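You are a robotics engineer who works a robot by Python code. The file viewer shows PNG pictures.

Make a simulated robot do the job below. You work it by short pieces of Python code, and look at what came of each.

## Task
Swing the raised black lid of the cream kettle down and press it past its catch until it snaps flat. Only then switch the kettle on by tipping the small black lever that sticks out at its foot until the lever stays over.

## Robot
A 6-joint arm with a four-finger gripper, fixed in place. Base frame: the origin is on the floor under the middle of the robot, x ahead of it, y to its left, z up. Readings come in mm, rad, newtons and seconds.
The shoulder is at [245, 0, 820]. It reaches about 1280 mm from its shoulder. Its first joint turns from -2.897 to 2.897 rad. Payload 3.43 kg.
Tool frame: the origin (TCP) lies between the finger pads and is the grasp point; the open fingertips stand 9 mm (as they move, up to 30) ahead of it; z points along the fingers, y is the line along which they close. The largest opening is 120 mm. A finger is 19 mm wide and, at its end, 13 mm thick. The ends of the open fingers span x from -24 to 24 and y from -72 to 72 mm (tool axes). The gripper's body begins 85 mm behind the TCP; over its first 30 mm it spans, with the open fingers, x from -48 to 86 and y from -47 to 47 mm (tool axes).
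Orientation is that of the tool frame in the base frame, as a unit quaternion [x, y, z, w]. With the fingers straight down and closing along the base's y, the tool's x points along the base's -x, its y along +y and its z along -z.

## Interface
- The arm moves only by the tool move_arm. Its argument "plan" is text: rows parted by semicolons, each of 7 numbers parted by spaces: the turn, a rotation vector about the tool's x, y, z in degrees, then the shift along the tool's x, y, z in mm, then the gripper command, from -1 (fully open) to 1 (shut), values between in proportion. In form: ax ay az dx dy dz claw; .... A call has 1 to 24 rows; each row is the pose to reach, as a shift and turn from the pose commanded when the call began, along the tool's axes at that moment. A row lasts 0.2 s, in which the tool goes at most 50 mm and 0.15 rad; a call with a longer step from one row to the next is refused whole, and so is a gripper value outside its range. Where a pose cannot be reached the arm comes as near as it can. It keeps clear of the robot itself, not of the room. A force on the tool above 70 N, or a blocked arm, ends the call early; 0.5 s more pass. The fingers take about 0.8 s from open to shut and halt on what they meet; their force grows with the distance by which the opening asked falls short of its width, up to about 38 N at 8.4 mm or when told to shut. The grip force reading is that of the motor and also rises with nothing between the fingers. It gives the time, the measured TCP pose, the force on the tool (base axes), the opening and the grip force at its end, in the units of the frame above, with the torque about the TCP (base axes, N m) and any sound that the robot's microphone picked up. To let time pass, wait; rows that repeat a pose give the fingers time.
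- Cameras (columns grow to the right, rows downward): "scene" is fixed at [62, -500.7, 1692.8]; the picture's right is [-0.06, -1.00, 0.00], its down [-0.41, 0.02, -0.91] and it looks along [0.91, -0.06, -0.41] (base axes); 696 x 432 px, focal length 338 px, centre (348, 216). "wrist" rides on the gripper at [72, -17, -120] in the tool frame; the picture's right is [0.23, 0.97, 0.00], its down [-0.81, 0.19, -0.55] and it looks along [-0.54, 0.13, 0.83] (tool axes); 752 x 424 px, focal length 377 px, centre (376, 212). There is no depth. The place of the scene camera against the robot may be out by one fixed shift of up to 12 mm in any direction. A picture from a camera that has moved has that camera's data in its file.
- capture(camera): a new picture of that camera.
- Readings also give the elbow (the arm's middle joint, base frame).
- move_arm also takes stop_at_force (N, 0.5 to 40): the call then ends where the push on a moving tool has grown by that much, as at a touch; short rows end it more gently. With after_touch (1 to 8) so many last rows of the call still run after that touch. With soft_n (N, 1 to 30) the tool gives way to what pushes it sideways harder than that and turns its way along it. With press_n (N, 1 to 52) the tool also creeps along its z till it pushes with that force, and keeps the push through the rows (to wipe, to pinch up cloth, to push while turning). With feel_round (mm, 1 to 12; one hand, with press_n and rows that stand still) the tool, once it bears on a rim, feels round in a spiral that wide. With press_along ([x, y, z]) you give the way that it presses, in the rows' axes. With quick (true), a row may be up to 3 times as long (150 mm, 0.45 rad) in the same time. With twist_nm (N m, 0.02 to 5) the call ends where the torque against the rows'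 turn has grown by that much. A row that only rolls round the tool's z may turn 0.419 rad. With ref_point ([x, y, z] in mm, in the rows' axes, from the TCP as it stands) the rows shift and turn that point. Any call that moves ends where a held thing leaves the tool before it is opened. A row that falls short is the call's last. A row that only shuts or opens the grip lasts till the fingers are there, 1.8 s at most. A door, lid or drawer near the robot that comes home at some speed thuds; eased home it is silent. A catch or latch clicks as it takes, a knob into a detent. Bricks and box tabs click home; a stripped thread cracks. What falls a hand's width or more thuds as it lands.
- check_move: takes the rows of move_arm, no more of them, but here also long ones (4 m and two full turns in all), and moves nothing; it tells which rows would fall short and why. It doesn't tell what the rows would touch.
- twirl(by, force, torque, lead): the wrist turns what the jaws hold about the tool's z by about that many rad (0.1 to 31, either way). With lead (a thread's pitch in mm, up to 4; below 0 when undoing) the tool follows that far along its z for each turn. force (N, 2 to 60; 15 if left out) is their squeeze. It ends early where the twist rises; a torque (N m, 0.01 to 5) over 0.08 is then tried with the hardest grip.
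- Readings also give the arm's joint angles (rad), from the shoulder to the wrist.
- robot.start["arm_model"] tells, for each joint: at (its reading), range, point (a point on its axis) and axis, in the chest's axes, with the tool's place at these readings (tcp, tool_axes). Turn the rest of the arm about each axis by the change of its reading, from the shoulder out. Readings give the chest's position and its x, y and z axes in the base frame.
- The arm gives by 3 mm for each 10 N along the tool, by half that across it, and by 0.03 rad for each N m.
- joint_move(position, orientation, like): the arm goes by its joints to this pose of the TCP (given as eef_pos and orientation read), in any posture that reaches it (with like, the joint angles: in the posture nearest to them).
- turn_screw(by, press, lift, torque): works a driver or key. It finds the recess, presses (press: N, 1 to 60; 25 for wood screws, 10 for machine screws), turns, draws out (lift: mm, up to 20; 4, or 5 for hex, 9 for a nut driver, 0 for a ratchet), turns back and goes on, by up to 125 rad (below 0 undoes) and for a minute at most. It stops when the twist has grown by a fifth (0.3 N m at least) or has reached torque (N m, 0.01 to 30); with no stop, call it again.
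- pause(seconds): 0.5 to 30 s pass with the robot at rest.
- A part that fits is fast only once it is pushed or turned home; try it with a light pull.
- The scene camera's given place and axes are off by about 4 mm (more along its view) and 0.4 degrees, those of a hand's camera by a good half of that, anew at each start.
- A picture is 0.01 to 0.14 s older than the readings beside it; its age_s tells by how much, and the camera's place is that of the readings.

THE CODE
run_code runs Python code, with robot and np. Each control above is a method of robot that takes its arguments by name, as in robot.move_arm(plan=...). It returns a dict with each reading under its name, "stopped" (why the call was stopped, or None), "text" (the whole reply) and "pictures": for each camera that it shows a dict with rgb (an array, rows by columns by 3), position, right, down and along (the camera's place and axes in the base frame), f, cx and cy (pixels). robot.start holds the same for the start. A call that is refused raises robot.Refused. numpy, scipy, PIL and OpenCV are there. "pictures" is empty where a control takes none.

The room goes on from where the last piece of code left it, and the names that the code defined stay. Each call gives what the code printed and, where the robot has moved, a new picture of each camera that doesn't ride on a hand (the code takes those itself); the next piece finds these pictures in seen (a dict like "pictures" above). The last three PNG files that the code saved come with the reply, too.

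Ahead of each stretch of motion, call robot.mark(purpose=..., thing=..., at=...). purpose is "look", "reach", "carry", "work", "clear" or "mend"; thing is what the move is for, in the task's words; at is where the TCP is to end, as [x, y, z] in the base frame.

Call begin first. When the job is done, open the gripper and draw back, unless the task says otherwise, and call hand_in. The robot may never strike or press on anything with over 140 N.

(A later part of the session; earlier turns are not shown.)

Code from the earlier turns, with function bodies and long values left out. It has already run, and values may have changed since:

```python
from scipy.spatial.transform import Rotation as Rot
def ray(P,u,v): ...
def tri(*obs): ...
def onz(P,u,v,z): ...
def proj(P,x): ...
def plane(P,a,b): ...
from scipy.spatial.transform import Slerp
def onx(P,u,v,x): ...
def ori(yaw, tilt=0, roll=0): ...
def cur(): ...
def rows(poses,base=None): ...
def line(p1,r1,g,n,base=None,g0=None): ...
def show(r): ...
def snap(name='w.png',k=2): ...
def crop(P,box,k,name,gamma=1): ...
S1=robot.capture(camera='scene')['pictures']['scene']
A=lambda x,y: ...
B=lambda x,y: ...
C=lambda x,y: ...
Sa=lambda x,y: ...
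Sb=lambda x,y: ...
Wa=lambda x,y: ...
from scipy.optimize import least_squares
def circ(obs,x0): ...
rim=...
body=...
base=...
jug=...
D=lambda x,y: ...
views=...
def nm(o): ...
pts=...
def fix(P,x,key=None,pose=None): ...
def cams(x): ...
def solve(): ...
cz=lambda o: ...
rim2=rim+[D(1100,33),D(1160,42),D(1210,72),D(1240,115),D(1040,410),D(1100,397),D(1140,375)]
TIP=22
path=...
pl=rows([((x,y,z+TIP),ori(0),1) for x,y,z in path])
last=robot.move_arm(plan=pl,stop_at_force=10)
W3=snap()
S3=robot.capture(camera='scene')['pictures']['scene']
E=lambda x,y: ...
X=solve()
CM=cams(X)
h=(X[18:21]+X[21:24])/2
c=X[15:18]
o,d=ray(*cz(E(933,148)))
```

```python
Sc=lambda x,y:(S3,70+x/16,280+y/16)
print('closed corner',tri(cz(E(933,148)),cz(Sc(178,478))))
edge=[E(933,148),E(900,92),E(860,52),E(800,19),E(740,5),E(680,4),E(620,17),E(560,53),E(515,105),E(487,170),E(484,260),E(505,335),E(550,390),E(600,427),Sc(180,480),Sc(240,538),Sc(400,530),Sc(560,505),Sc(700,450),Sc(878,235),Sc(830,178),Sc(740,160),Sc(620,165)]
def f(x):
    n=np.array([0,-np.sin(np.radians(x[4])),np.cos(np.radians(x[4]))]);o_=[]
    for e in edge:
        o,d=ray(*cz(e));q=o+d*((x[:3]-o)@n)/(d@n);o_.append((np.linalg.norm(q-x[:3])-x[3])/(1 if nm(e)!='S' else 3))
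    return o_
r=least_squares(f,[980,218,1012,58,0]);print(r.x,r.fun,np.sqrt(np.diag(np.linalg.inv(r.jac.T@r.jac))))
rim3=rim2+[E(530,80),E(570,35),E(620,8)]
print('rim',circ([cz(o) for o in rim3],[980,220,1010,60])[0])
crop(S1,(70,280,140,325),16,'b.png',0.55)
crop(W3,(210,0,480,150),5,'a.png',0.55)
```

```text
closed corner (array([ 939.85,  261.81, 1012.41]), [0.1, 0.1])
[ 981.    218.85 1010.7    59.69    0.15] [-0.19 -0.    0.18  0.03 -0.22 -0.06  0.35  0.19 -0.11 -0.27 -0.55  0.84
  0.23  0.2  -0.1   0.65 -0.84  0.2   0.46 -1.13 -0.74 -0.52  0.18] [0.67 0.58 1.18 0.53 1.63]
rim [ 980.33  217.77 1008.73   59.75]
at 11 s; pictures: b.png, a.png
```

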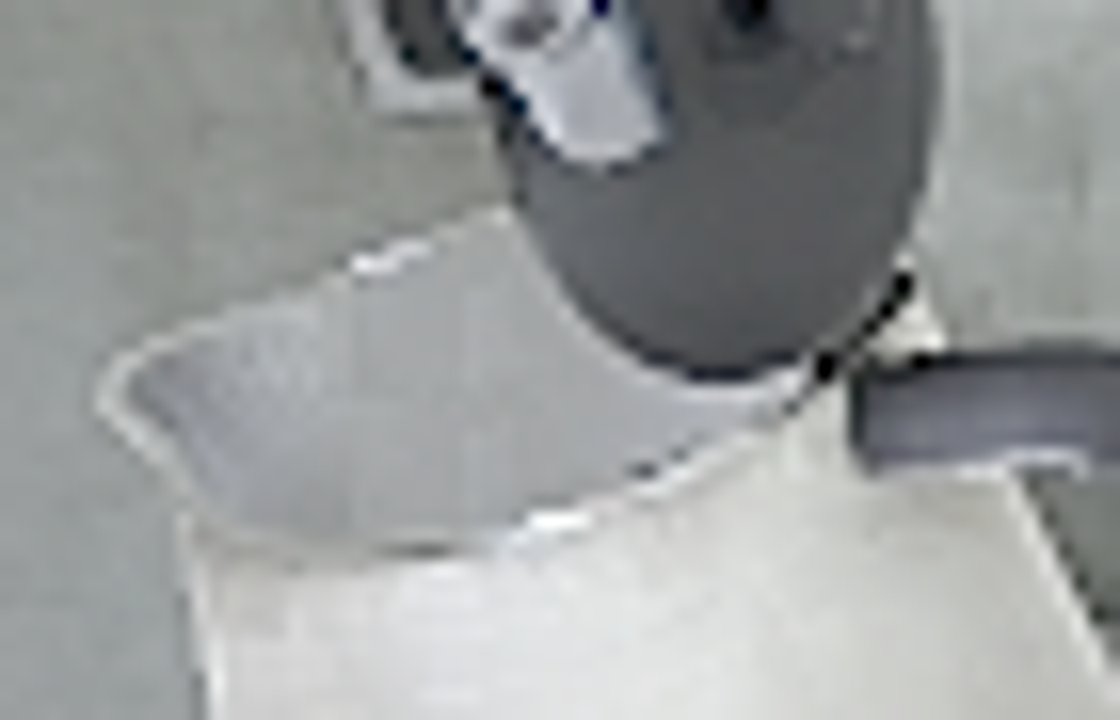

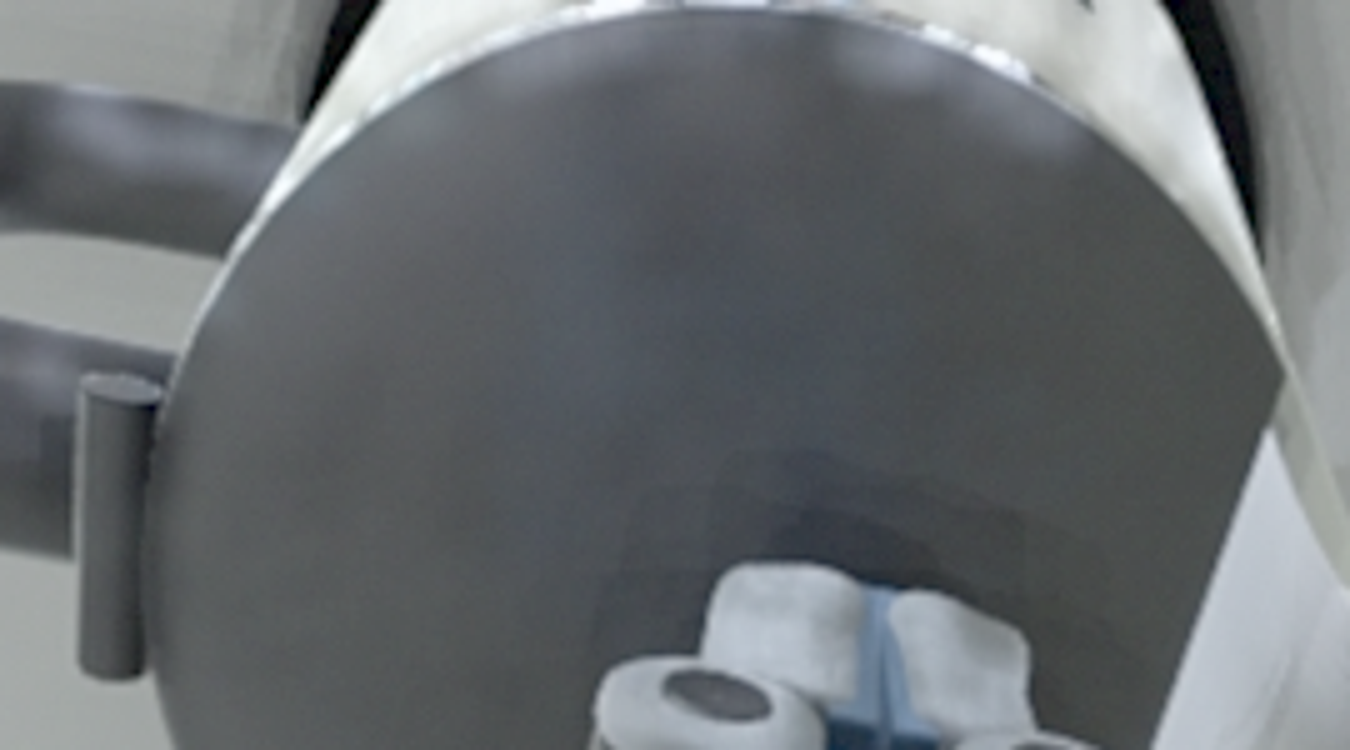

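```python
robot.mark(purpose='work',thing='press the black lid of the kettle home',at=[980,228,1056])
pl=rows([((980,227+i*.3,1071.6-3*(i+1)),ori(0),1) for i in range(8)])
last=robot.move_arm(plan=pl,stop_at_force=12);show(last)
W4=snap();S4=robot.capture(camera='scene')['pictures']['scene']
crop(S4,(70,280,140,325),16,'b.png',0.55)
```

```text
{'t': 12.7, 'stopped': "stopped in row 5: the force on the tool changed by as much as was asked; the commanded pose now lies on the row's line, as far along as the tool got", 'eef_pos': [980.5, 226.5, 1068.7], 'orientation': [-0.001, 1.0, 0.004, 0.002], 'contact_force': [0.4, 0.5, 1.8], 'wrist_torque': [0.03, 0.04, 0.01], 'grip_width': 0.0, 'joint angles': [-0.304, 0.44, 0.0, 1.447, 0.002, 1.552, 0.302], 'elbow': [448.5, 59.5, 1269.0]}
04, 0.44, 0.0, 1.447, 0.002, 1.552, 0.302]
elbow: [448.5, 59.5, 1269.0]
joints allow a turn about the tool's z of: [2.618, -3.316]
chest position: [256.0, -0.3, 816.9]
chest axes: [[0.9999, -0.0001, -0.0133], [0.0001, 1.0, 0.0], [0.0133, 0.0, 0.9999]]
stopped in row 5: the force on the tool changed by as much as was asked; the commanded pose now lies on the row's line, as far along as the tool got
at 13 s; pictures: scene, w.png, b.png
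```

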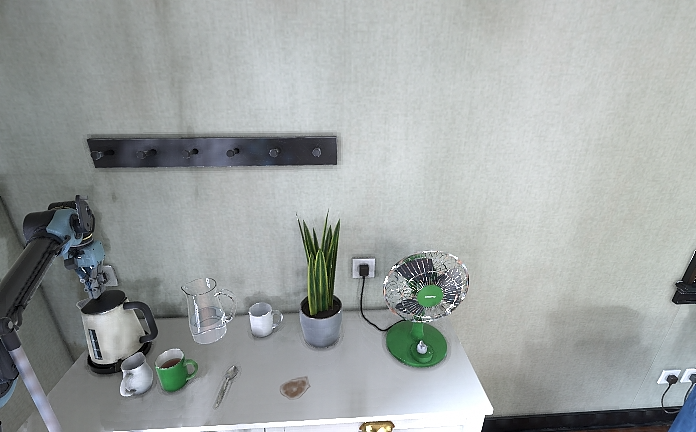

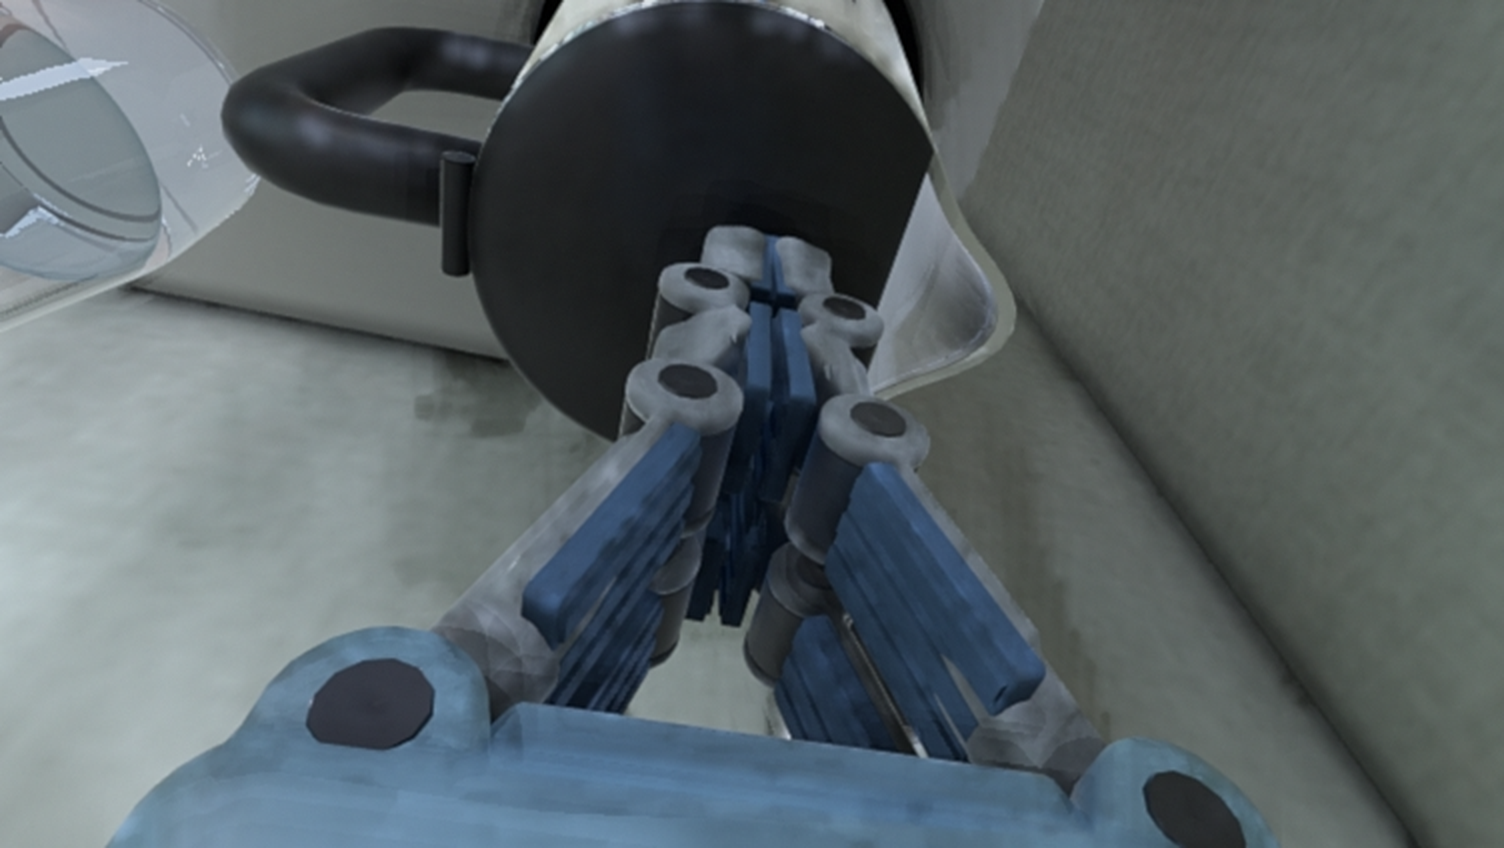

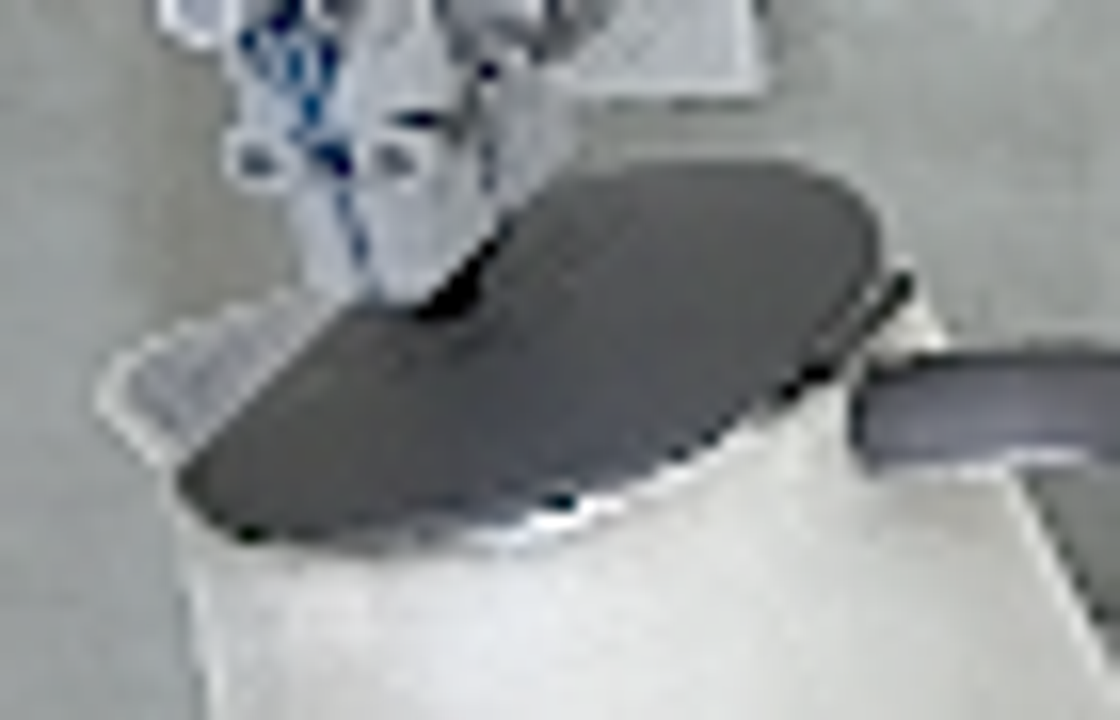

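```python
for z in(828,833,838): print(z,[onz(*cz(B(*p)),z).round(1).tolist() for p in[(625,530),(735,592),(640,725),(535,660),(538,772)]])
Tc=dict(CM['W2']);p,r=views['W2'][1:]
Tc['position']=r.inv().apply(Tc['position']-p)
for k in('right','down','along'):Tc[k]=r.inv().apply(Tc[k])
for uv in[(707,278),(843,307),(687,381),(880,420),(371,703),(1195,810),(658,283),(885,325),(626,390),(931,440),(432,630),(1103,740)]:print(uv,onx(Tc,uv[0]/2,uv[1]/2,24))
print('jug handle',onz(CM['S'],*C(540,850)[1:],860),onz(CM['S'],*C(540,850)[1:],880),'belly',onz(*cz(B(437,90)),835),onz(CM['S'],*C(875,620)[1:],835))
# gripper surface points
G=[]
zs=np.arange(29,-86,-4);hw=np.interp(-zs,[-29,-8,0,35,85],[12,14,22,25,48])
for z,h in zip(zs,hw):
    for x in(-24,-15,-5,5,15,24):
        for y in np.linspace(-h,h,5):G.append((x,y,z))
for z in np.arange(-85,-260,-10):
    for x in np.linspace(-48,48,7):
        for y in np.linspace(-52,52,7):G.append((x,y,z))
for z in np.arange(-95,-160,-10):
    for x in(60,80,100):
        for y in(-42,-17,8):G.append((x,y,z))
G=np.array(G,float);K=np.array([980,218.]);J=np.array([836,85.])
def seg(P,a,b):
    a=np.array(a,float);b=np.array(b,float);t=np.clip((P-a)@(b-a)/((b-a)@(b-a)),0,1);return np.linalg.norm(P-a-t[:,None]*(b-a),axis=1)
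def rev(P,c,zz,rr):
    rad=np.linalg.norm(P[:,:2]-c,axis=1)-np.interp(P[:,2],zz,rr);dz=P[:,2]-zz[-1]
    return np.where(dz>0,np.hypot(np.maximum(rad,0),dz),rad)
def clear(p,r):
    P=p+r.apply(G)
    k=min(rev(P,K,[800,818,832,1012,1020,1040],[91,91,82,61,40,25]).min(),(seg(P,[980,100,870],[980,110,990])-14).min(),(seg(P,[980,160,995],[980,110,990])-14).min(),(seg(P,[980,260,1000],[980,295,1003])-18).min())
    j=min(rev(P,J,[800,830,875,900],[38,44,29,33]).min(),(seg(P,[860,87,885],[872,88,895])-8).min(),(seg(P,[810,83,885],[770,80,865])-12).min())
    return round(k,1),round(j,1),round(P[:,2].min()-800,1)
def pose(yaw,lean,az):
    ax=np.array([-np.sin(np.radians(az)),np.cos(np.radians(az)),0])
    return Rot.from_rotvec(ax*lean,degrees=True)*ori(yaw)
ur=np.array([np.cos(np.radians(209.3)),np.sin(np.radians(209.3)),0]);ut=np.array([ur[1],-ur[0],0])
out=[]
for yaw in(0,-15,-30,-45,-60):
  for lean in(8,12,16,20):
    for az in(150,165,180,195,210):
      for cx in(0,-14.5,14.5):
        r=pose(yaw,lean,az);c=np.array([*K,815])+ur*114
        p=c-r.apply([cx,0,29]);cl=clear(p,r);out.append((min(cl[:2]),yaw,lean,az,cx,cl))
for cx in(0,-14.5,14.5):
    for o in sorted([o for o in out if o[4]==cx],reverse=True)[:10]:print(o)
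```

```text
828 [[876.3, 148.4, 828.0], [864.4, 169.3, 828.0], [891.0, 184.0, 828.0], [901.9, 162.0, 828.0], [912.3, 182.6, 828.0]]
833 [[875.6, 146.3, 833.0], [863.8, 167.0, 833.0], [890.2, 181.5, 833.0], [900.9, 159.8, 833.0], [911.2, 180.1, 833.0]]
838 [[874.9, 144.2, 838.0], [863.2, 164.7, 838.0], [889.3, 179.0, 838.0], [900.0, 157.5, 838.0], [910.1, 177.7, 838.0]]
(707, 278) [ 24.   -10.04  -6.7 ]
(843, 307) [24.   12.58 -6.47]
(687, 381) [ 24.   -10.87 -39.98]
(880, 420) [ 24.    13.86 -40.1 ]
(371, 703) [ 24.   -28.21 -88.83]
(1195, 810) [ 24.    31.57 -88.27]
(658, 283) [ 24.   -17.31 -12.72]
(885, 325) [ 24.    19.22 -10.08]
(626, 390) [ 24.   -17.7  -44.76]
(931, 440) [ 24.    20.17 -42.49]
(432, 630) [ 24.   -26.57 -82.38]
(1103, 740) [ 24.    26.15 -83.21]
jug handle [754.85  76.64 860.  ] [738.36  62.98 880.  ] belly [868.28  65.33 835.  ] [837.24  44.69 835.  ]
(np.float64(11.4), -60, 20, 165, 0, (np.float64(11.4), np.float64(12.8), np.float64(6.3)))
(np.float64(11.2), -60, 20, 150, 0, (np.float64(11.2), np.float64(19.9), np.float64(5.8)))
(np.float64(11.0), -60, 16, 165, 0, (np.float64(11.3), np.float64(11.0), np.float64(8.0)))
(np.float64(9.7), -60, 12, 165, 0, (np.float64(9.7), np.float64(10.2), np.float64(9.7)))
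(np.float64(9.3), -60, 16, 150, 0, (np.float64(9.3), np.float64(17.7), np.float64(7.6)))
(np.float64(9.1), -45, 20, 165, 0, (np.float64(10.9), np.float64(9.1), np.float64(5.8)))
(np.float64(6.8), -45, 16, 165, 0, (np.float64(6.8), np.float64(9.2), np.float64(7.6)))
(np.float64(6.5), -60, 8, 180, 0, (np.float64(6.5), np.float64(6.9), np.float64(11.9)))
(np.float64(6.4), -30, 20, 165, 0, (np.float64(6.4), np.float64(12.1), np.float64(6.0)))
(np.float64(5.2), -30, 16, 180, 0, (np.float64(5.2), np.float64(6.6), np.float64(7.6)))
(np.float64(11.9), -60, 20, 180, -14.5, (np.float64(11.9), np.float64(12.5), np.float64(4.9)))
(np.float64(11.4), -60, 20, 165, -14.5, (np.float64(11.4), np.float64(18.4), np.float64(2.8)))
(np.float64(11.4), -60, 16, 180, -14.5, (np.float64(11.4), np.float64(16.8), np.float64(6.8)))
(np.float64(11.2), -60, 20, 150, -14.5, (np.float64(11.2), np.float64(26.2), np.float64(1.5)))
(np.float64(11.2), -60, 16, 165, -14.5, (np.float64(11.2), np.float64(21.0), np.float64(5.2)))
(np.float64(11.2), -60, 12, 195, -14.5, (np.float64(11.2), np.float64(11.4), np.float64(10.5)))
(np.float64(11.2), -60, 12, 180, -14.5, (np.float64(11.2), np.float64(16.5), np.float64(8.8)))
(np.float64(10.8), -45, 20, 165, -14.5, (np.float64(10.8), np.float64(18.4), np.float64(1.5)))
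(np.float64(10.1), -60, 16, 195, -14.5, (np.float64(11.6), np.float64(10.1), np.float64(9.1)))
(np.float64(9.7), -60, 12, 165, -14.5, (np.float64(9.7), np.float64(21.8), np.float64(7.6)))
(np.float64(9.2), -60, 20, 150, 14.5, (np.float64(11.2), np.float64(9.2), np.float64(10.1)))
(np.float64(7.8), -60, 16, 150, 14.5, (np.float64(9.2), np.float64(7.8), np.float64(11.1)))
(np.float64(6.4), -45, 16, 165, 14.5, (np.float64(6.4), np.float64(6.4), np.float64(11.1)))
(np.float64(4.7), -60, 12, 150, 14.5, (np.float64(4.7), np.float64(7.2), np.float64(12.0)))
(np.float64(4.5), -45, 20, 165, 14.5, (np.float64(10.8), np.float64(4.5), np.float64(10.1)))
(np.float64(4.4), -45, 12, 180, 14.5, (np.float64(6.3), np.float64(4.4), np.float64(11.8)))
(np.float64(3.9), -45, 8, 210, 14.5, (np.float64(3.9), np.float64(3.9), np.float64(13.0)))
(np.float64(3.5), -30, 20, 180, 14.5, (np.float64(5.6), np.float64(3.5), np.float64(10.1)))
(np.float64(3.5), -60, 8, 165, 14.5, (np.float64(3.5), np.float64(3.6), np.float64(12.9)))
(np.float64(2.7), -45, 8, 195, 14.5, (np.float64(2.7), np.float64(5.6), np.float64(12.9)))
at 13 s; pictures: none, as the robot has not moved
```

```python
rL=pose(-60,12,185);zL=rL.apply([0,0,1])
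cL=np.array([*K,833])+ur*114
pC=cL-rL.apply([-12,0,29]);pH=pC-zL*170
print(pC,pH,[clear(pC-zL*d,rL) for d in(170,130,100,70,40,0)],clear(pC-[0,0,18],rL))
p0,r0=cur();sl=Slerp([0,1],Rot.concatenate([r0,rL]))
ctrl=np.array([p0,p0+[-15,-5,50],pH-zL*75+[15,0,0],pH]);n=12
t=np.arange(n)+.5;v=np.minimum(1,np.minimum(t,n-t)/2.5);s=np.minimum(np.cumsum(v)/v.sum(),1)
ps=[((1-k)**3*ctrl[0]+3*k*(1-k)**2*ctrl[1]+3*k*k*(1-k)*ctrl[2]+k**3*ctrl[3],sl(k),1) for k in s]
for p,r,g in ps:print(p,clear(p,r))
pl=rows(ps);print(robot.check_move(plan=pl)['text'])
print(robot.check_move(plan=rows([(pH,rL,1),(pC-[0,0,20],rL,1)]))['text'])
```

```text
[868.69 172.09 860.31] [ 833.48  169.01 1026.6 ] [(np.float64(72.3), np.float64(101.2), np.float64(193.9)), (np.float64(60.0), np.float64(64.8), np.float64(154.7)), (np.float64(50.9), np.float64(41.6), np.float64(125.4)), (np.float64(41.8), np.float64(31.5), np.float64(96.0)), (np.float64(29.3), np.float64(23.7), np.float64(66.7)), (np.float64(17.1), np.float64(17.8), np.float64(27.6))] (np.float64(11.2), np.float64(12.6), np.float64(9.6))
[ 979.41  226.12 1071.74] (np.float64(2.4), np.float64(202.1), np.float64(242.4))
[ 974.45  224.29 1079.78] (np.float64(10.3), np.float64(205.2), np.float64(250.1))
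[ 961.32  219.22 1089.67] (np.float64(20.2), np.float64(205.6), np.float64(259.5))
[ 943.59  212.24 1095.26] (np.float64(26.8), np.float64(201.4), np.float64(264.6))
[ 922.98  204.05 1096.64] (np.float64(30.5), np.float64(194.1), np.float64(265.5))
[ 901.16  195.37 1093.91] (np.float64(40.4), np.float64(184.4), np.float64(262.4))
[ 879.86  186.89 1087.16] (np.float64(57.4), np.float64(171.5), np.float64(255.2))
[ 860.76  179.33 1076.5 ] (np.float64(75.9), np.float64(155.7), np.float64(244.3))
[ 845.56  173.38 1062.01] (np.float64(91.0), np.float64(138.0), np.float64(229.5))
[ 835.97  169.76 1043.79] (np.float64(88.0), np.float64(118.5), np.float64(211.1))
[ 833.62  168.99 1031.11] (np.float64(72.3), np.float64(105.7), np.float64(198.4))
[ 833.48  169.01 1026.6 ] (np.float64(72.3), np.float64(101.2), np.float64(193.9))
every row is in reach
every row is in reach
at 13 s; pictures: scene
```

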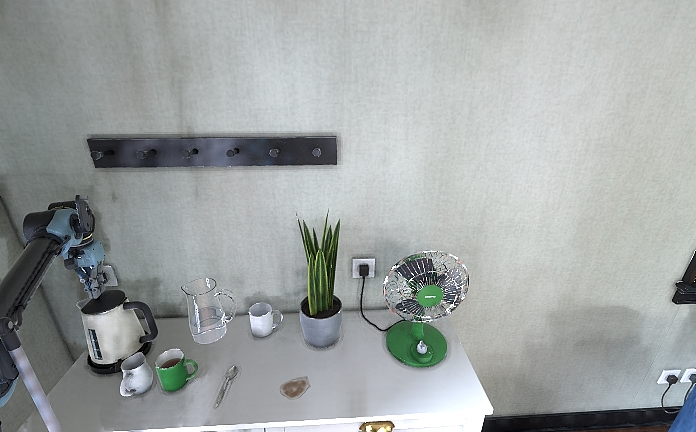

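```python
robot.mark(purpose='reach',thing='small black lever at the foot of the kettle',at=[round(float(v)) for v in pH])
last=robot.move_arm(plan=pl);show(last)
W5=snap();S5=robot.capture(camera='scene')['pictures']['scene']
views['W5']=(W5,*cur());CM=cams(X)
print(proj(CM['W5'],[[875.6,146.3,833],[863.8,167,833],[890.2,181.5,833],[900.9,159.8,833],[911.2,180.1,833]]))
crop(W5,(270,0,470,150),6,'a.png',0.6)
crop(S5,(50,230,200,400),6,'s.png',0.7)
```

```text
{'t': 15.5, 'stopped': None, 'eef_pos': [833.3, 169.4, 1027.6], 'orientation': [0.499, 0.861, 0.056, 0.087], 'contact_force': [0.3, 0.5, 0.5], 'wrist_torque': [-0.03, 0.0, 0.0], 'grip_width': 0.0, 'joint angles': [-0.311, 0.014, 0.0, 1.669, -0.059, 1.354, 1.368], 'elbow': [252.5, 0.9, 1318.7]}
on: [0.499, 0.861, 0.056, 0.087]
contact_force: [0.3, 0.5, 0.5]
wrist_torque: [-0.03, 0.0, 0.0]
grip_width: 0.0
grip_force: 31.8
joint angles: [-0.311, 0.014, 0.0, 1.669, -0.059, 1.354, 1.368]
elbow: [252.5, 0.9, 1318.7]
joints allow a turn about the tool's z of: [1.571, -4.363]
chest position: [256.0, -0.3, 816.9]
chest axes: [[0.9999, -0.0001, -0.0133], [0.0001, 1.0, 0.0], [0.0133, 0.0, 0.9999]]
[[352.16  95.81]
 [357.99  67.85]
 [393.19  75.02]
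 [384.27 102.02]
 [408.94  91.85]]
at 15 s; pictures: scene, w.png, a.png, s.png
```

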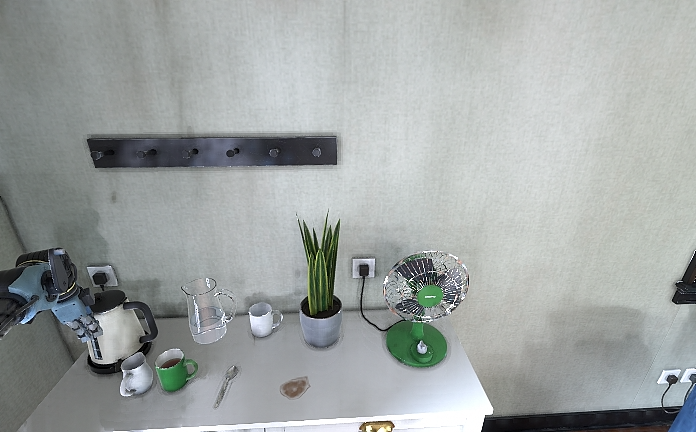

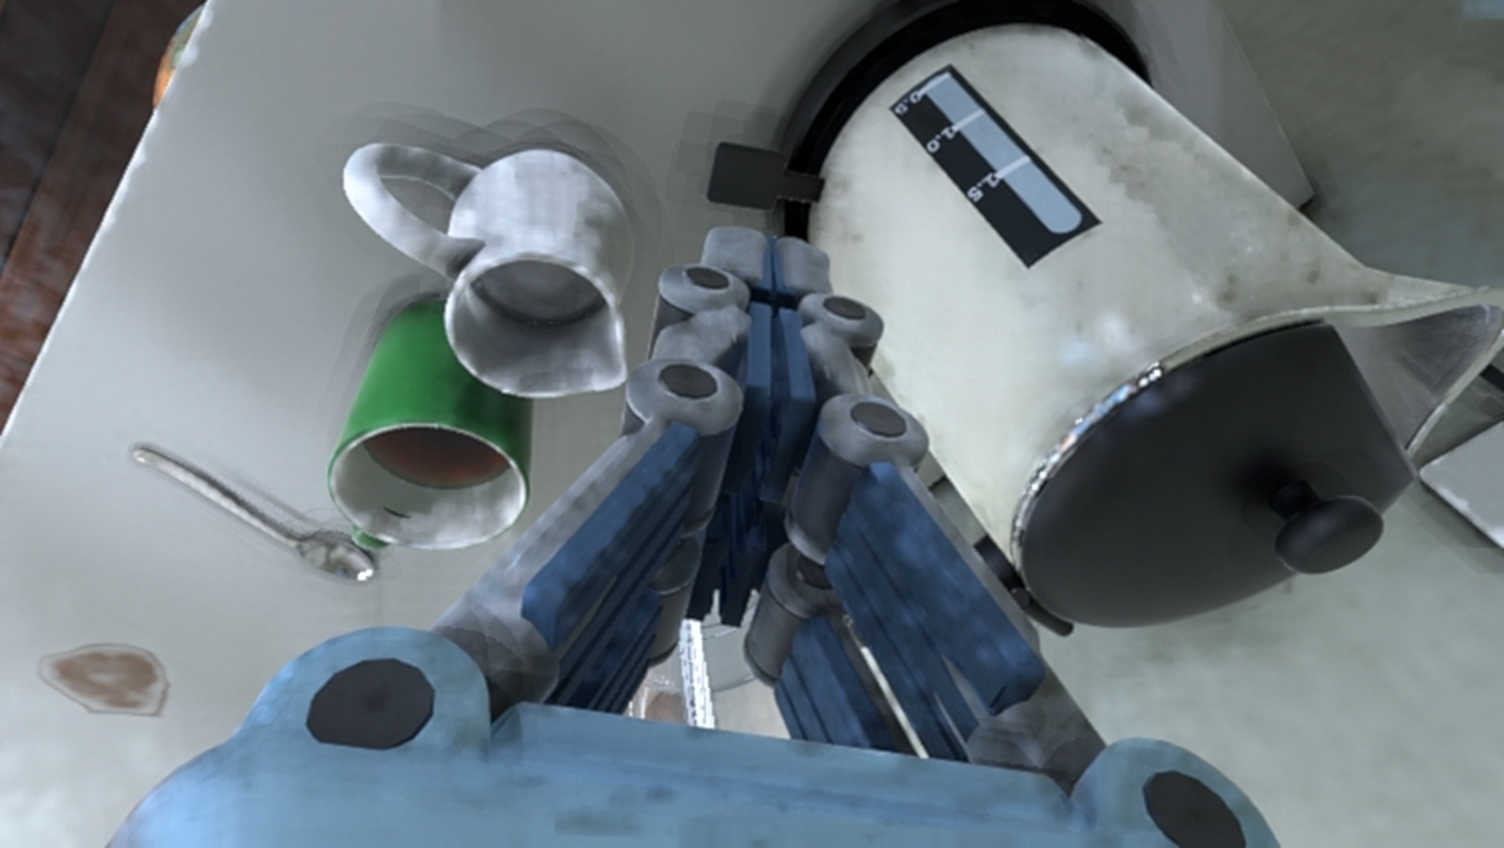

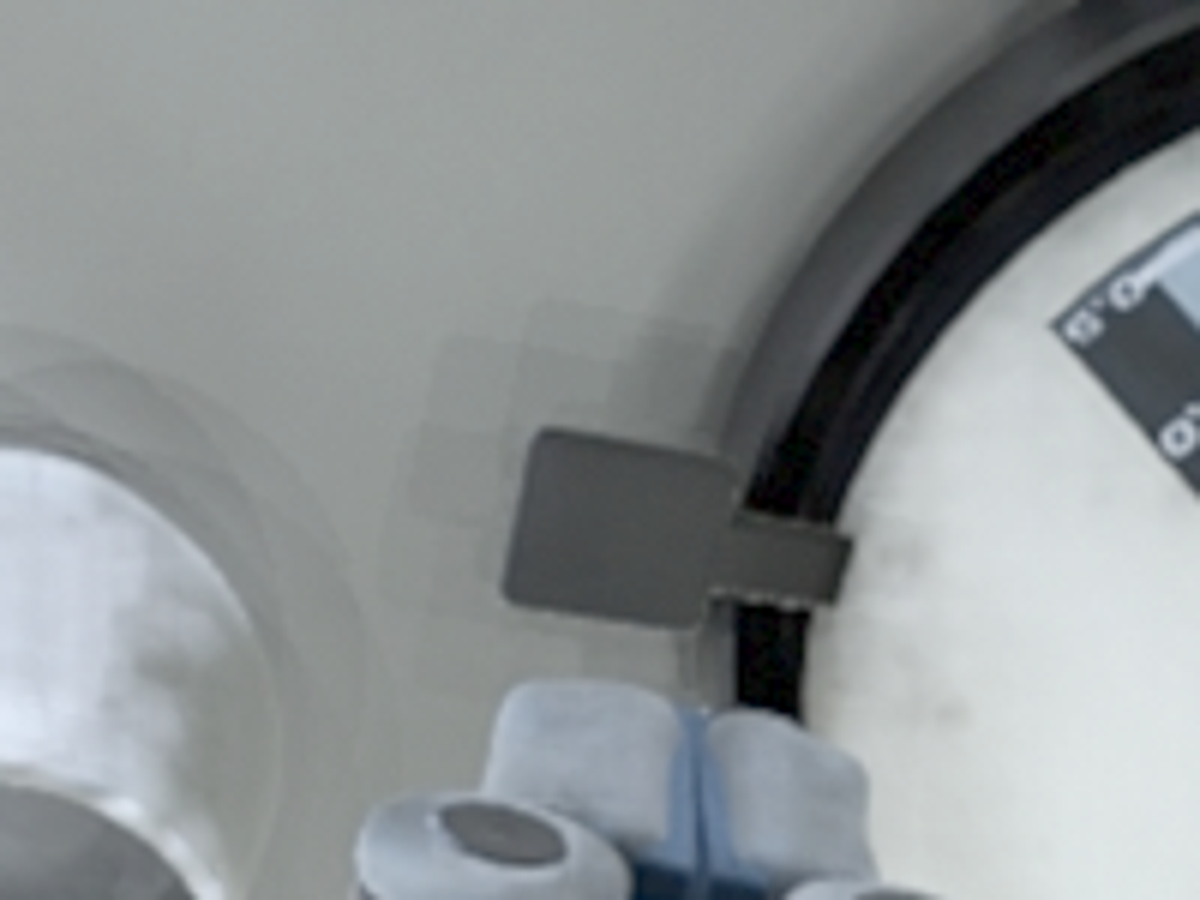

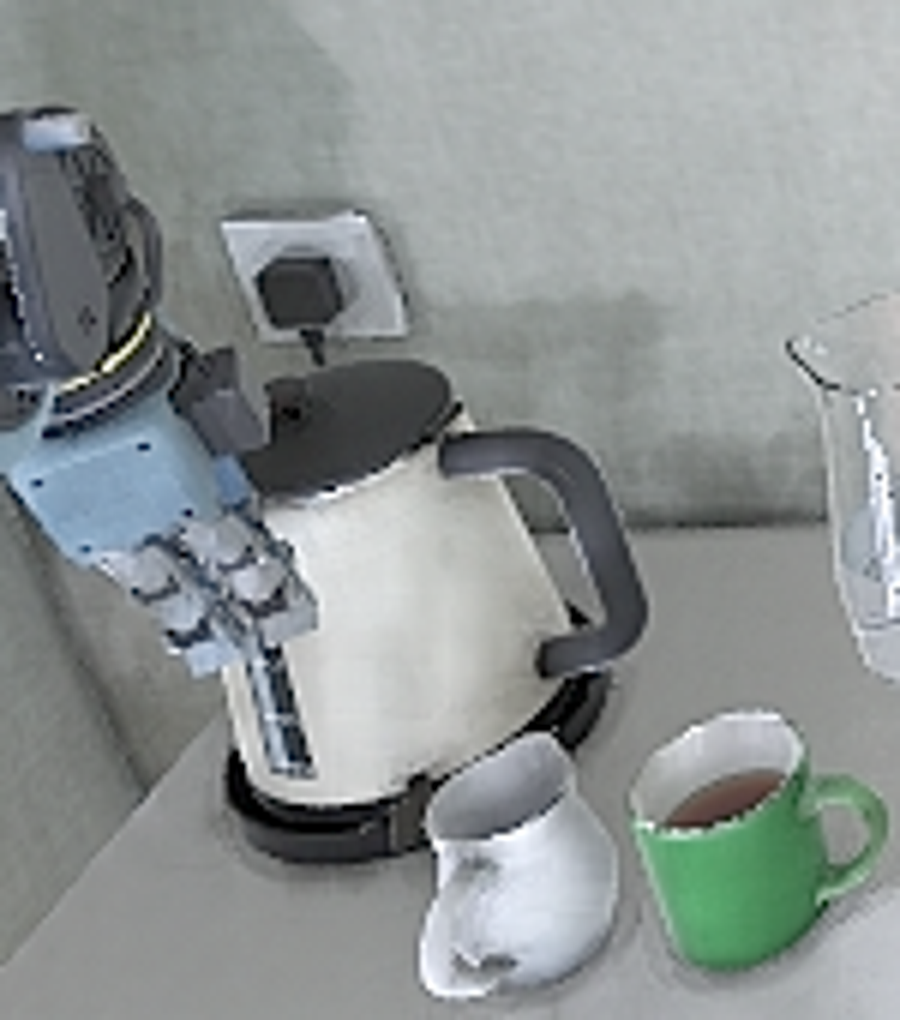

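```python
F=lambda x,y:(W5,270+x/6,y/6)
pts['lever root'].append(F(843,570)+(.7,));pts['lever tipL'].append(F(540,425)+(.7,))
pts['lever tipR']=[B(625,528)+(.7,),F(498,600)+(.7,)]
pts['paddle R']=[B(533,660)+(1,),F(700,630)+(1,)]
pts['jug spout'].append((W5,622/2,381/2,2))
pts['spoon'].append((W5,134/2,450/2,1.5));pts['stain'].append((W5,110/2,680/2,2))
X=solve();CM=cams(X)
j5=[(W5,x/2,y/2) for x,y in[(446,320),(460,282),(490,260),(540,254),(585,272),(612,300),(560,395),(505,391),(465,365)]]
print('jug',circ([cz(o) for o in jug+j5],[840,90,900,30]))
b5=[F(1000,40),F(900,130),F(800,260),F(740,370),F(715,440)]
print('base',circ([cz(o) for o in base+b5],[980,220,800,90]))
```

```text
[ 3.19  7.91  1.82 -0.24 -0.24 -0.22  0.69  2.52 -2.4   0.06  0.22  0.07] 24.708467970380575
lid far [1017.6  168.2 1118.9] [[-0.1, -0.3], [-0.3, -0.4]]
lid near [ 944.   176.3 1111.2] [[-3.6, -0.1], [0.2, -0.1], [-0.5, 1.3]]
hinge near [ 966.7  155.4 1011.2] [[-0.6, -0.3], [0.7, -0.4], [1.3, 0.2], [-0.1, 0.1]]
hinge far [ 995.   155.3 1011.6] [[-0.7, -0.5], [1.0, 1.6], [-0.1, 0.3], [-0.3, -0.9]]
knob [ 978.1  143.5 1091.6] [[0.2, 0.0], [-1.3, 0.7], [-0.5, 0.3]]
spout [ 979.8  299.8 1007.2] [[5.4, -1.5], [-0.6, 0.4], [0.4, -0.5], [0.2, 1.3]]
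lowh [978.7 143.  850.4] [[0.4, -0.4], [1.3, 0.0], [0.7, -0.1], [-0.6, 0.8]]
lever root [912.1 178.7 836.3] [[-0.1, 0.1], [0.0, -0.1], [-0.1, -0.1]]
lever tipL [865.3 165.8 835.1] [[-0.1, 0.1], [0.5, -0.8], [-0.1, -0.1]]
jug spout [875.   85.5 901.1] [[-0.9, -1.7], [-1.1, -0.8], [0.1, -0.5]]
corner [701.6 351.1 788.9] [[-0.4, -0.6], [1.0, 0.3]]
spoon [ 749.5 -161.4  800.6] [[0.3, 0.3], [0.7, -0.2], [0.3, 0.8]]
stain [ 802.4 -381.3  800.3] [[0.6, 0.7], [0.2, 0.7], [-0.4, -0.1]]
dhandle [ 669.2 -612.1  796.3] [[0.2, -0.3], [0.2, -0.3]]
sock TL [1148.   362.3 1038. ] [[-0.5, -1.0], [0.8, 0.1], [0.4, -0.0]]
sock TR [1164.3  291.  1029.4] [[-0.0, -0.1], [-0.4, -0.7]]
lever tipR [876.4 144.1 837.4] [[-0.1, 0.1], [-0.1, -0.1]]
paddle R [902.7 158.7 835.4] [[-0.2, 0.3], [-0.3, -0.1]]
k [ 0.65 -0.17]
k [ 0.32 -0.38]
k [-1.17 -0.11]
k [-0.42  0.33]
k [-1.4   0.73]
kw [5.02 1.56]
kw [4.51 3.44]
kw [4.23 1.83]
kw [-3.12 -0.64]
kw [0.73 1.52]
kw [-1.83  1.62]
kw [-0.2   2.12]
sd [[8.8, 8.7, 7.3], [0.8, 1.2, 1.8], [0.7, 0.7, 1.6], [1.0, 0.8, 1.7], [2.2, 2.2, 3.3], [3.0, 4.1, 5.9], [1.8, 1.9, 4.3], [0.9, 0.6, 2.6], [0.7, 0.6, 2.6]]
jug (array([837.08,  84.14, 899.16,  30.22]), array([ 0.56,  0.51,  0.4 ,  0.27,  0.32, -0.74, -0.62,  1.63,  0.9 ,
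        0.15, -2.35,  0.46,  0.18, -2.19, -1.74, -0.05, -0.09,  0.23,
        0.37, -0.14,  0.04,  0.95,  0.75,  0.2 ]))
base (array([980.02, 218.63, 800.01,  91.01]), array([-0.24,  0.51, -0.26, -0.53, -0.7 , -0.03, -0.15, -0.71,  0.47,
        0.54, -0.29,  0.44,  0.11, -0.12,  0.4 ,  0.55]))
at 15 s; pictures: none, as the robot has not moved
```

```python
cL=np.array([881,162,836.]);pC=cL-rL.apply([-12,0,29]);pA=pC-zL*10
robot.mark(purpose='reach',thing='small black lever at the foot of the kettle',at=[round(float(v)) for v in pA])
last=robot.move_arm(plan=rows(line(pA,rL,1,8)));show(last)
W6=snap('w6.png')
p,r=cur();print('contact pt',p+r.apply([-12,0,29]),clear(p,r))
ok=last['stopped'] is None and np.linalg.norm(p-pA)<5 and np.linalg.norm(last['contact_force'])<3
if ok:
    pE=pC-[0,0,22]
    robot.mark(purpose='work',thing='tip the black lever to switch the kettle on',at=[round(float(v)) for v in pE])
    ps=[(pC+[0,0,4],rL,1)]+[(pC+[0,0,z],rL,1) for z in np.arange(2,-22.1,-2)]
    last=robot.move_arm(plan=rows(ps),stop_at_force=7);show(last)
    p,r=cur();print('contact pt',p+r.apply([-12,0,29]))
    W7=snap();S7=robot.capture(camera='scene')['pictures']['scene']
    crop(S7,(50,260,200,400),7,'s.png',0.7)
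```

```text
{'t': 17.4, 'stopped': None, 'eef_pos': [868.5, 172.4, 872.4], 'orientation': [0.499, 0.86, 0.061, 0.086], 'contact_force': [0.3, -0.9, 0.3], 'wrist_torque': [0.03, -0.01, -0.01], 'grip_width': 0.0, 'joint angles': [-0.291, 0.169, 0.0, 2.018, -0.047, 1.353, 1.347], 'elbow': [327.5, 24.4, 1312.2]}
[0.499, 0.86, 0.061, 0.086]
contact_force: [0.3, -0.9, 0.3]
wrist_torque: [0.03, -0.01, -0.01]
grip_width: 0.0
grip_force: 31.6
joint angles: [-0.291, 0.169, 0.0, 2.018, -0.047, 1.353, 1.347]
elbow: [327.5, 24.4, 1312.2]
joints allow a turn about the tool's z of: [1.571, -4.189]
chest position: [256.0, -0.3, 816.9]
chest axes: [[0.9999, -0.0001, -0.0133], [0.0001, 1.0, 0.0], [0.0133, 0.0, 0.9999]]
contact pt [880.4  162.53 845.09] (np.float64(18.8), np.float64(22.5), np.float64(39.7))
{'t': 19.8, 'stopped': "stopped in row 9: the force on the tool changed by as much as was asked; the commanded pose now lies on the row's line, as far along as the tool got", 'eef_pos': [867.0, 172.4, 856.6], 'orientation': [0.495, 0.862, 0.061, 0.086], 'contact_force': [-0.3, 0.7, 2.1], 'wrist_torque': [0.04, -0.03, -0.03], 'grip_width': 0.0, 'joint angles': [-0.291, 0.183, 0.0, 2.054, -0.045, 1.351, 1.339], 'elbow': [332.1, 27.9, 1309.8]}
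3, 0.0, 2.054, -0.045, 1.351, 1.339]
elbow: [332.1, 27.9, 1309.8]
joints allow a turn about the tool's z of: [1.571, -4.189]
chest position: [256.0, -0.3, 817.0]
chest axes: [[0.9999, 0.0, -0.0133], [0.0, 1.0, 0.0], [0.0133, 0.0, 0.9999]]
heard: click
stopped in row 9: the force on the tool changed by as much as was asked; the commanded pose now lies on the row's line, as far along as the tool got
contact pt [878.99 162.61 829.3 ]
at 20 s; pictures: scene, w6.png, w.png, s.png
```

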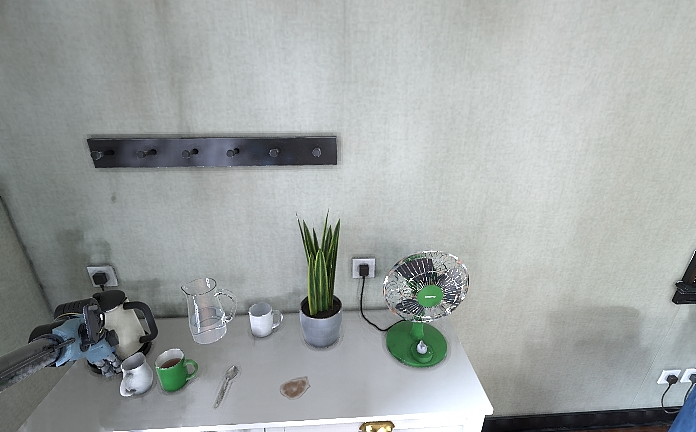

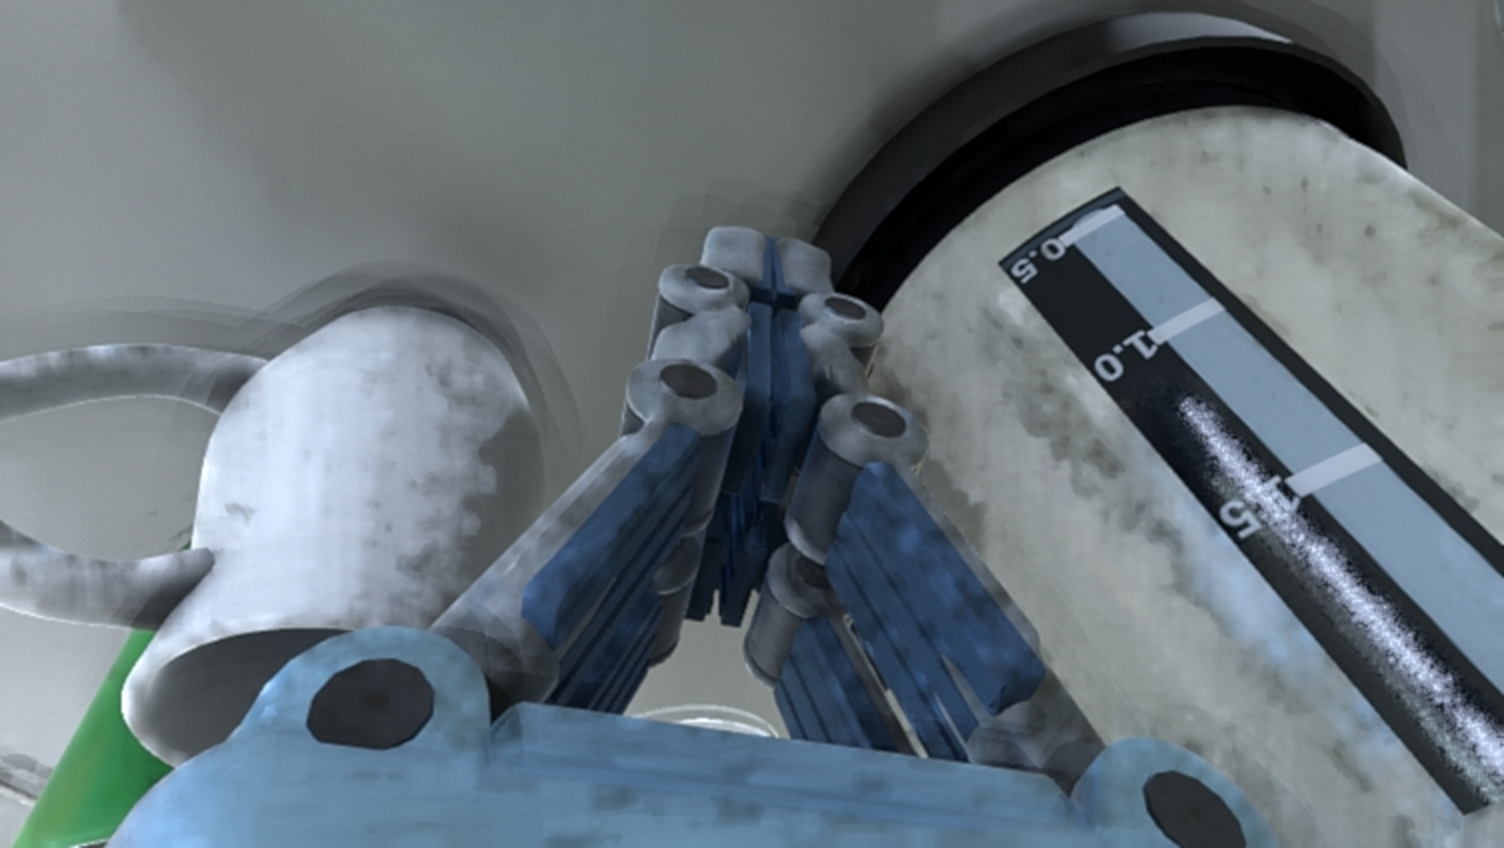

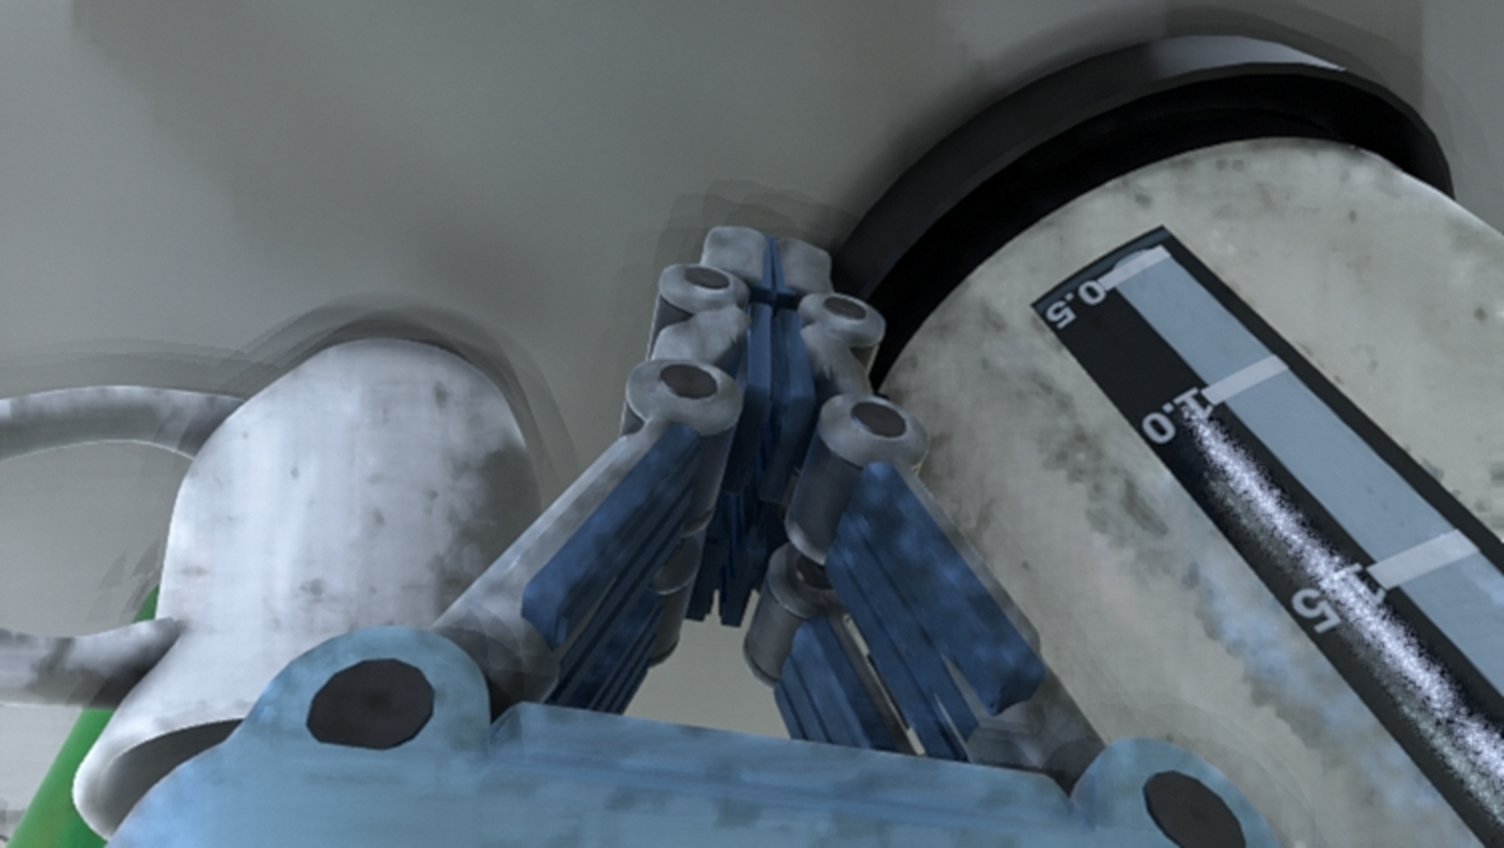

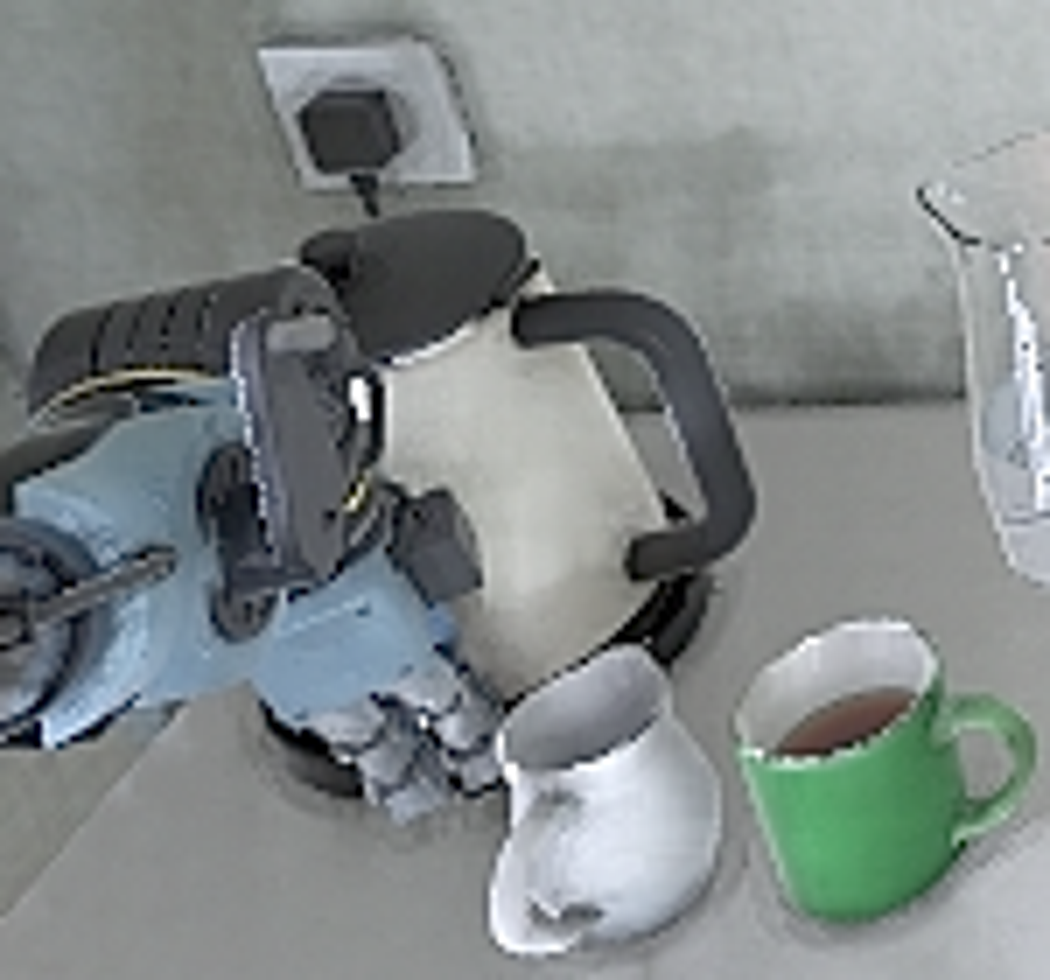

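```python
p0,r0=cur();pF=pH+[-55,-15,45]
ctrl=np.array([p0,p0-zL*100,p0-zL*170,pF]);n=10
t=np.arange(n)+.5;v=np.minimum(1,np.minimum(t,n-t)/2.5);s=np.minimum(np.cumsum(v)/v.sum(),1)
gs=[1,1,1,1,1,1,.5,0,-.5,-1]
ps=[((1-k)**3*ctrl[0]+3*k*(1-k)**2*ctrl[1]+3*k*k*(1-k)*ctrl[2]+k**3*ctrl[3],rL,g) for k,g in zip(s,gs)]
cl=[clear(p,r) for p,r,g in ps]
for (p,r,g),c in zip(ps,cl):print(p,g,[float(x) for x in c])
assert min(min(c) for c in cl)>10 and cl[6][0]>65
robot.mark(purpose='clear',thing='kettle',at=[round(float(v)) for v in pF])
last=robot.move_arm(plan=rows(ps));show(last)
W8=snap();S8=robot.capture(camera='scene')['pictures']['scene']
views['W8']=(W8,*cur());CM=cams(X)
q=proj(CM['W8'],[[876.4,144.1,837.4],[865.3,165.8,835.1],[902.7,158.7,835.4],[912.1,178.7,836.3]]);print(q)
u0,v0=(q.mean(0)-[60,45]).astype(int);print(u0,v0)
crop(W8,(u0,v0,u0+120,v0+90),10,'a.png',0.6)
crop(S8,(50,260,200,400),7,'s.png',0.7)
```

```text
[865.38 172.26 864.26] 1 [20.5, 18.9, 31.5]
[860.61 171.83 886.52] 1 [27.3, 22.5, 53.8]
[852.73 171.01 921.29] 1 [42.1, 29.4, 88.6]
[844.39 169.89 953.24] 1 [53.7, 37.2, 120.5]
[834.96 168.27 982.51] 1 [66.1, 59.2, 149.8]
[ 823.85  165.94 1009.23] 1 [80.2, 83.6, 176.5]
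[ 810.42  162.72 1033.53] 0.5 [96.5, 107.2, 200.8]
[ 794.08  158.39 1055.55] 0 [143.1, 129.5, 222.8]
[ 782.61  155.19 1067.71] -0.5 [161.2, 142.5, 235.0]
[ 778.48  154.01 1071.6 ] -1 [165.6, 146.8, 238.9]
{'t': 22.3, 'stopped': None, 'eef_pos': [779.8, 153.9, 1070.7], 'orientation': [0.499, 0.861, 0.06, 0.084], 'contact_force': [-0.1, -0.3, 0.1], 'wrist_torque': [-0.04, -0.04, 0.0], 'grip_width': 119.7, 'joint angles': [-0.307, -0.103, 0.0, 1.566, -0.049, 1.356, 1.361], 'elbow': [196.8, -14.7, 1318.8]}
on: [0.499, 0.861, 0.06, 0.084]
contact_force: [-0.1, -0.3, 0.1]
wrist_torque: [-0.04, -0.04, 0.0]
grip_width: 119.7
grip_force: 0.0
joint angles: [-0.307, -0.103, 0.0, 1.566, -0.049, 1.356, 1.361]
elbow: [196.8, -14.7, 1318.8]
joints allow a turn about the tool's z of: [1.571, -4.363]
chest position: [256.0, -0.3, 817.0]
chest axes: [[0.9999, 0.0, -0.0132], [0.0, 1.0, 0.0], [0.0132, 0.0, 0.9999]]
[[398.36 103.61]
 [405.98  78.91]
 [425.76 107.86]
 [446.59  99.36]]
359 52
at 22 s; pictures: scene, w.png, a.png, s.png
```

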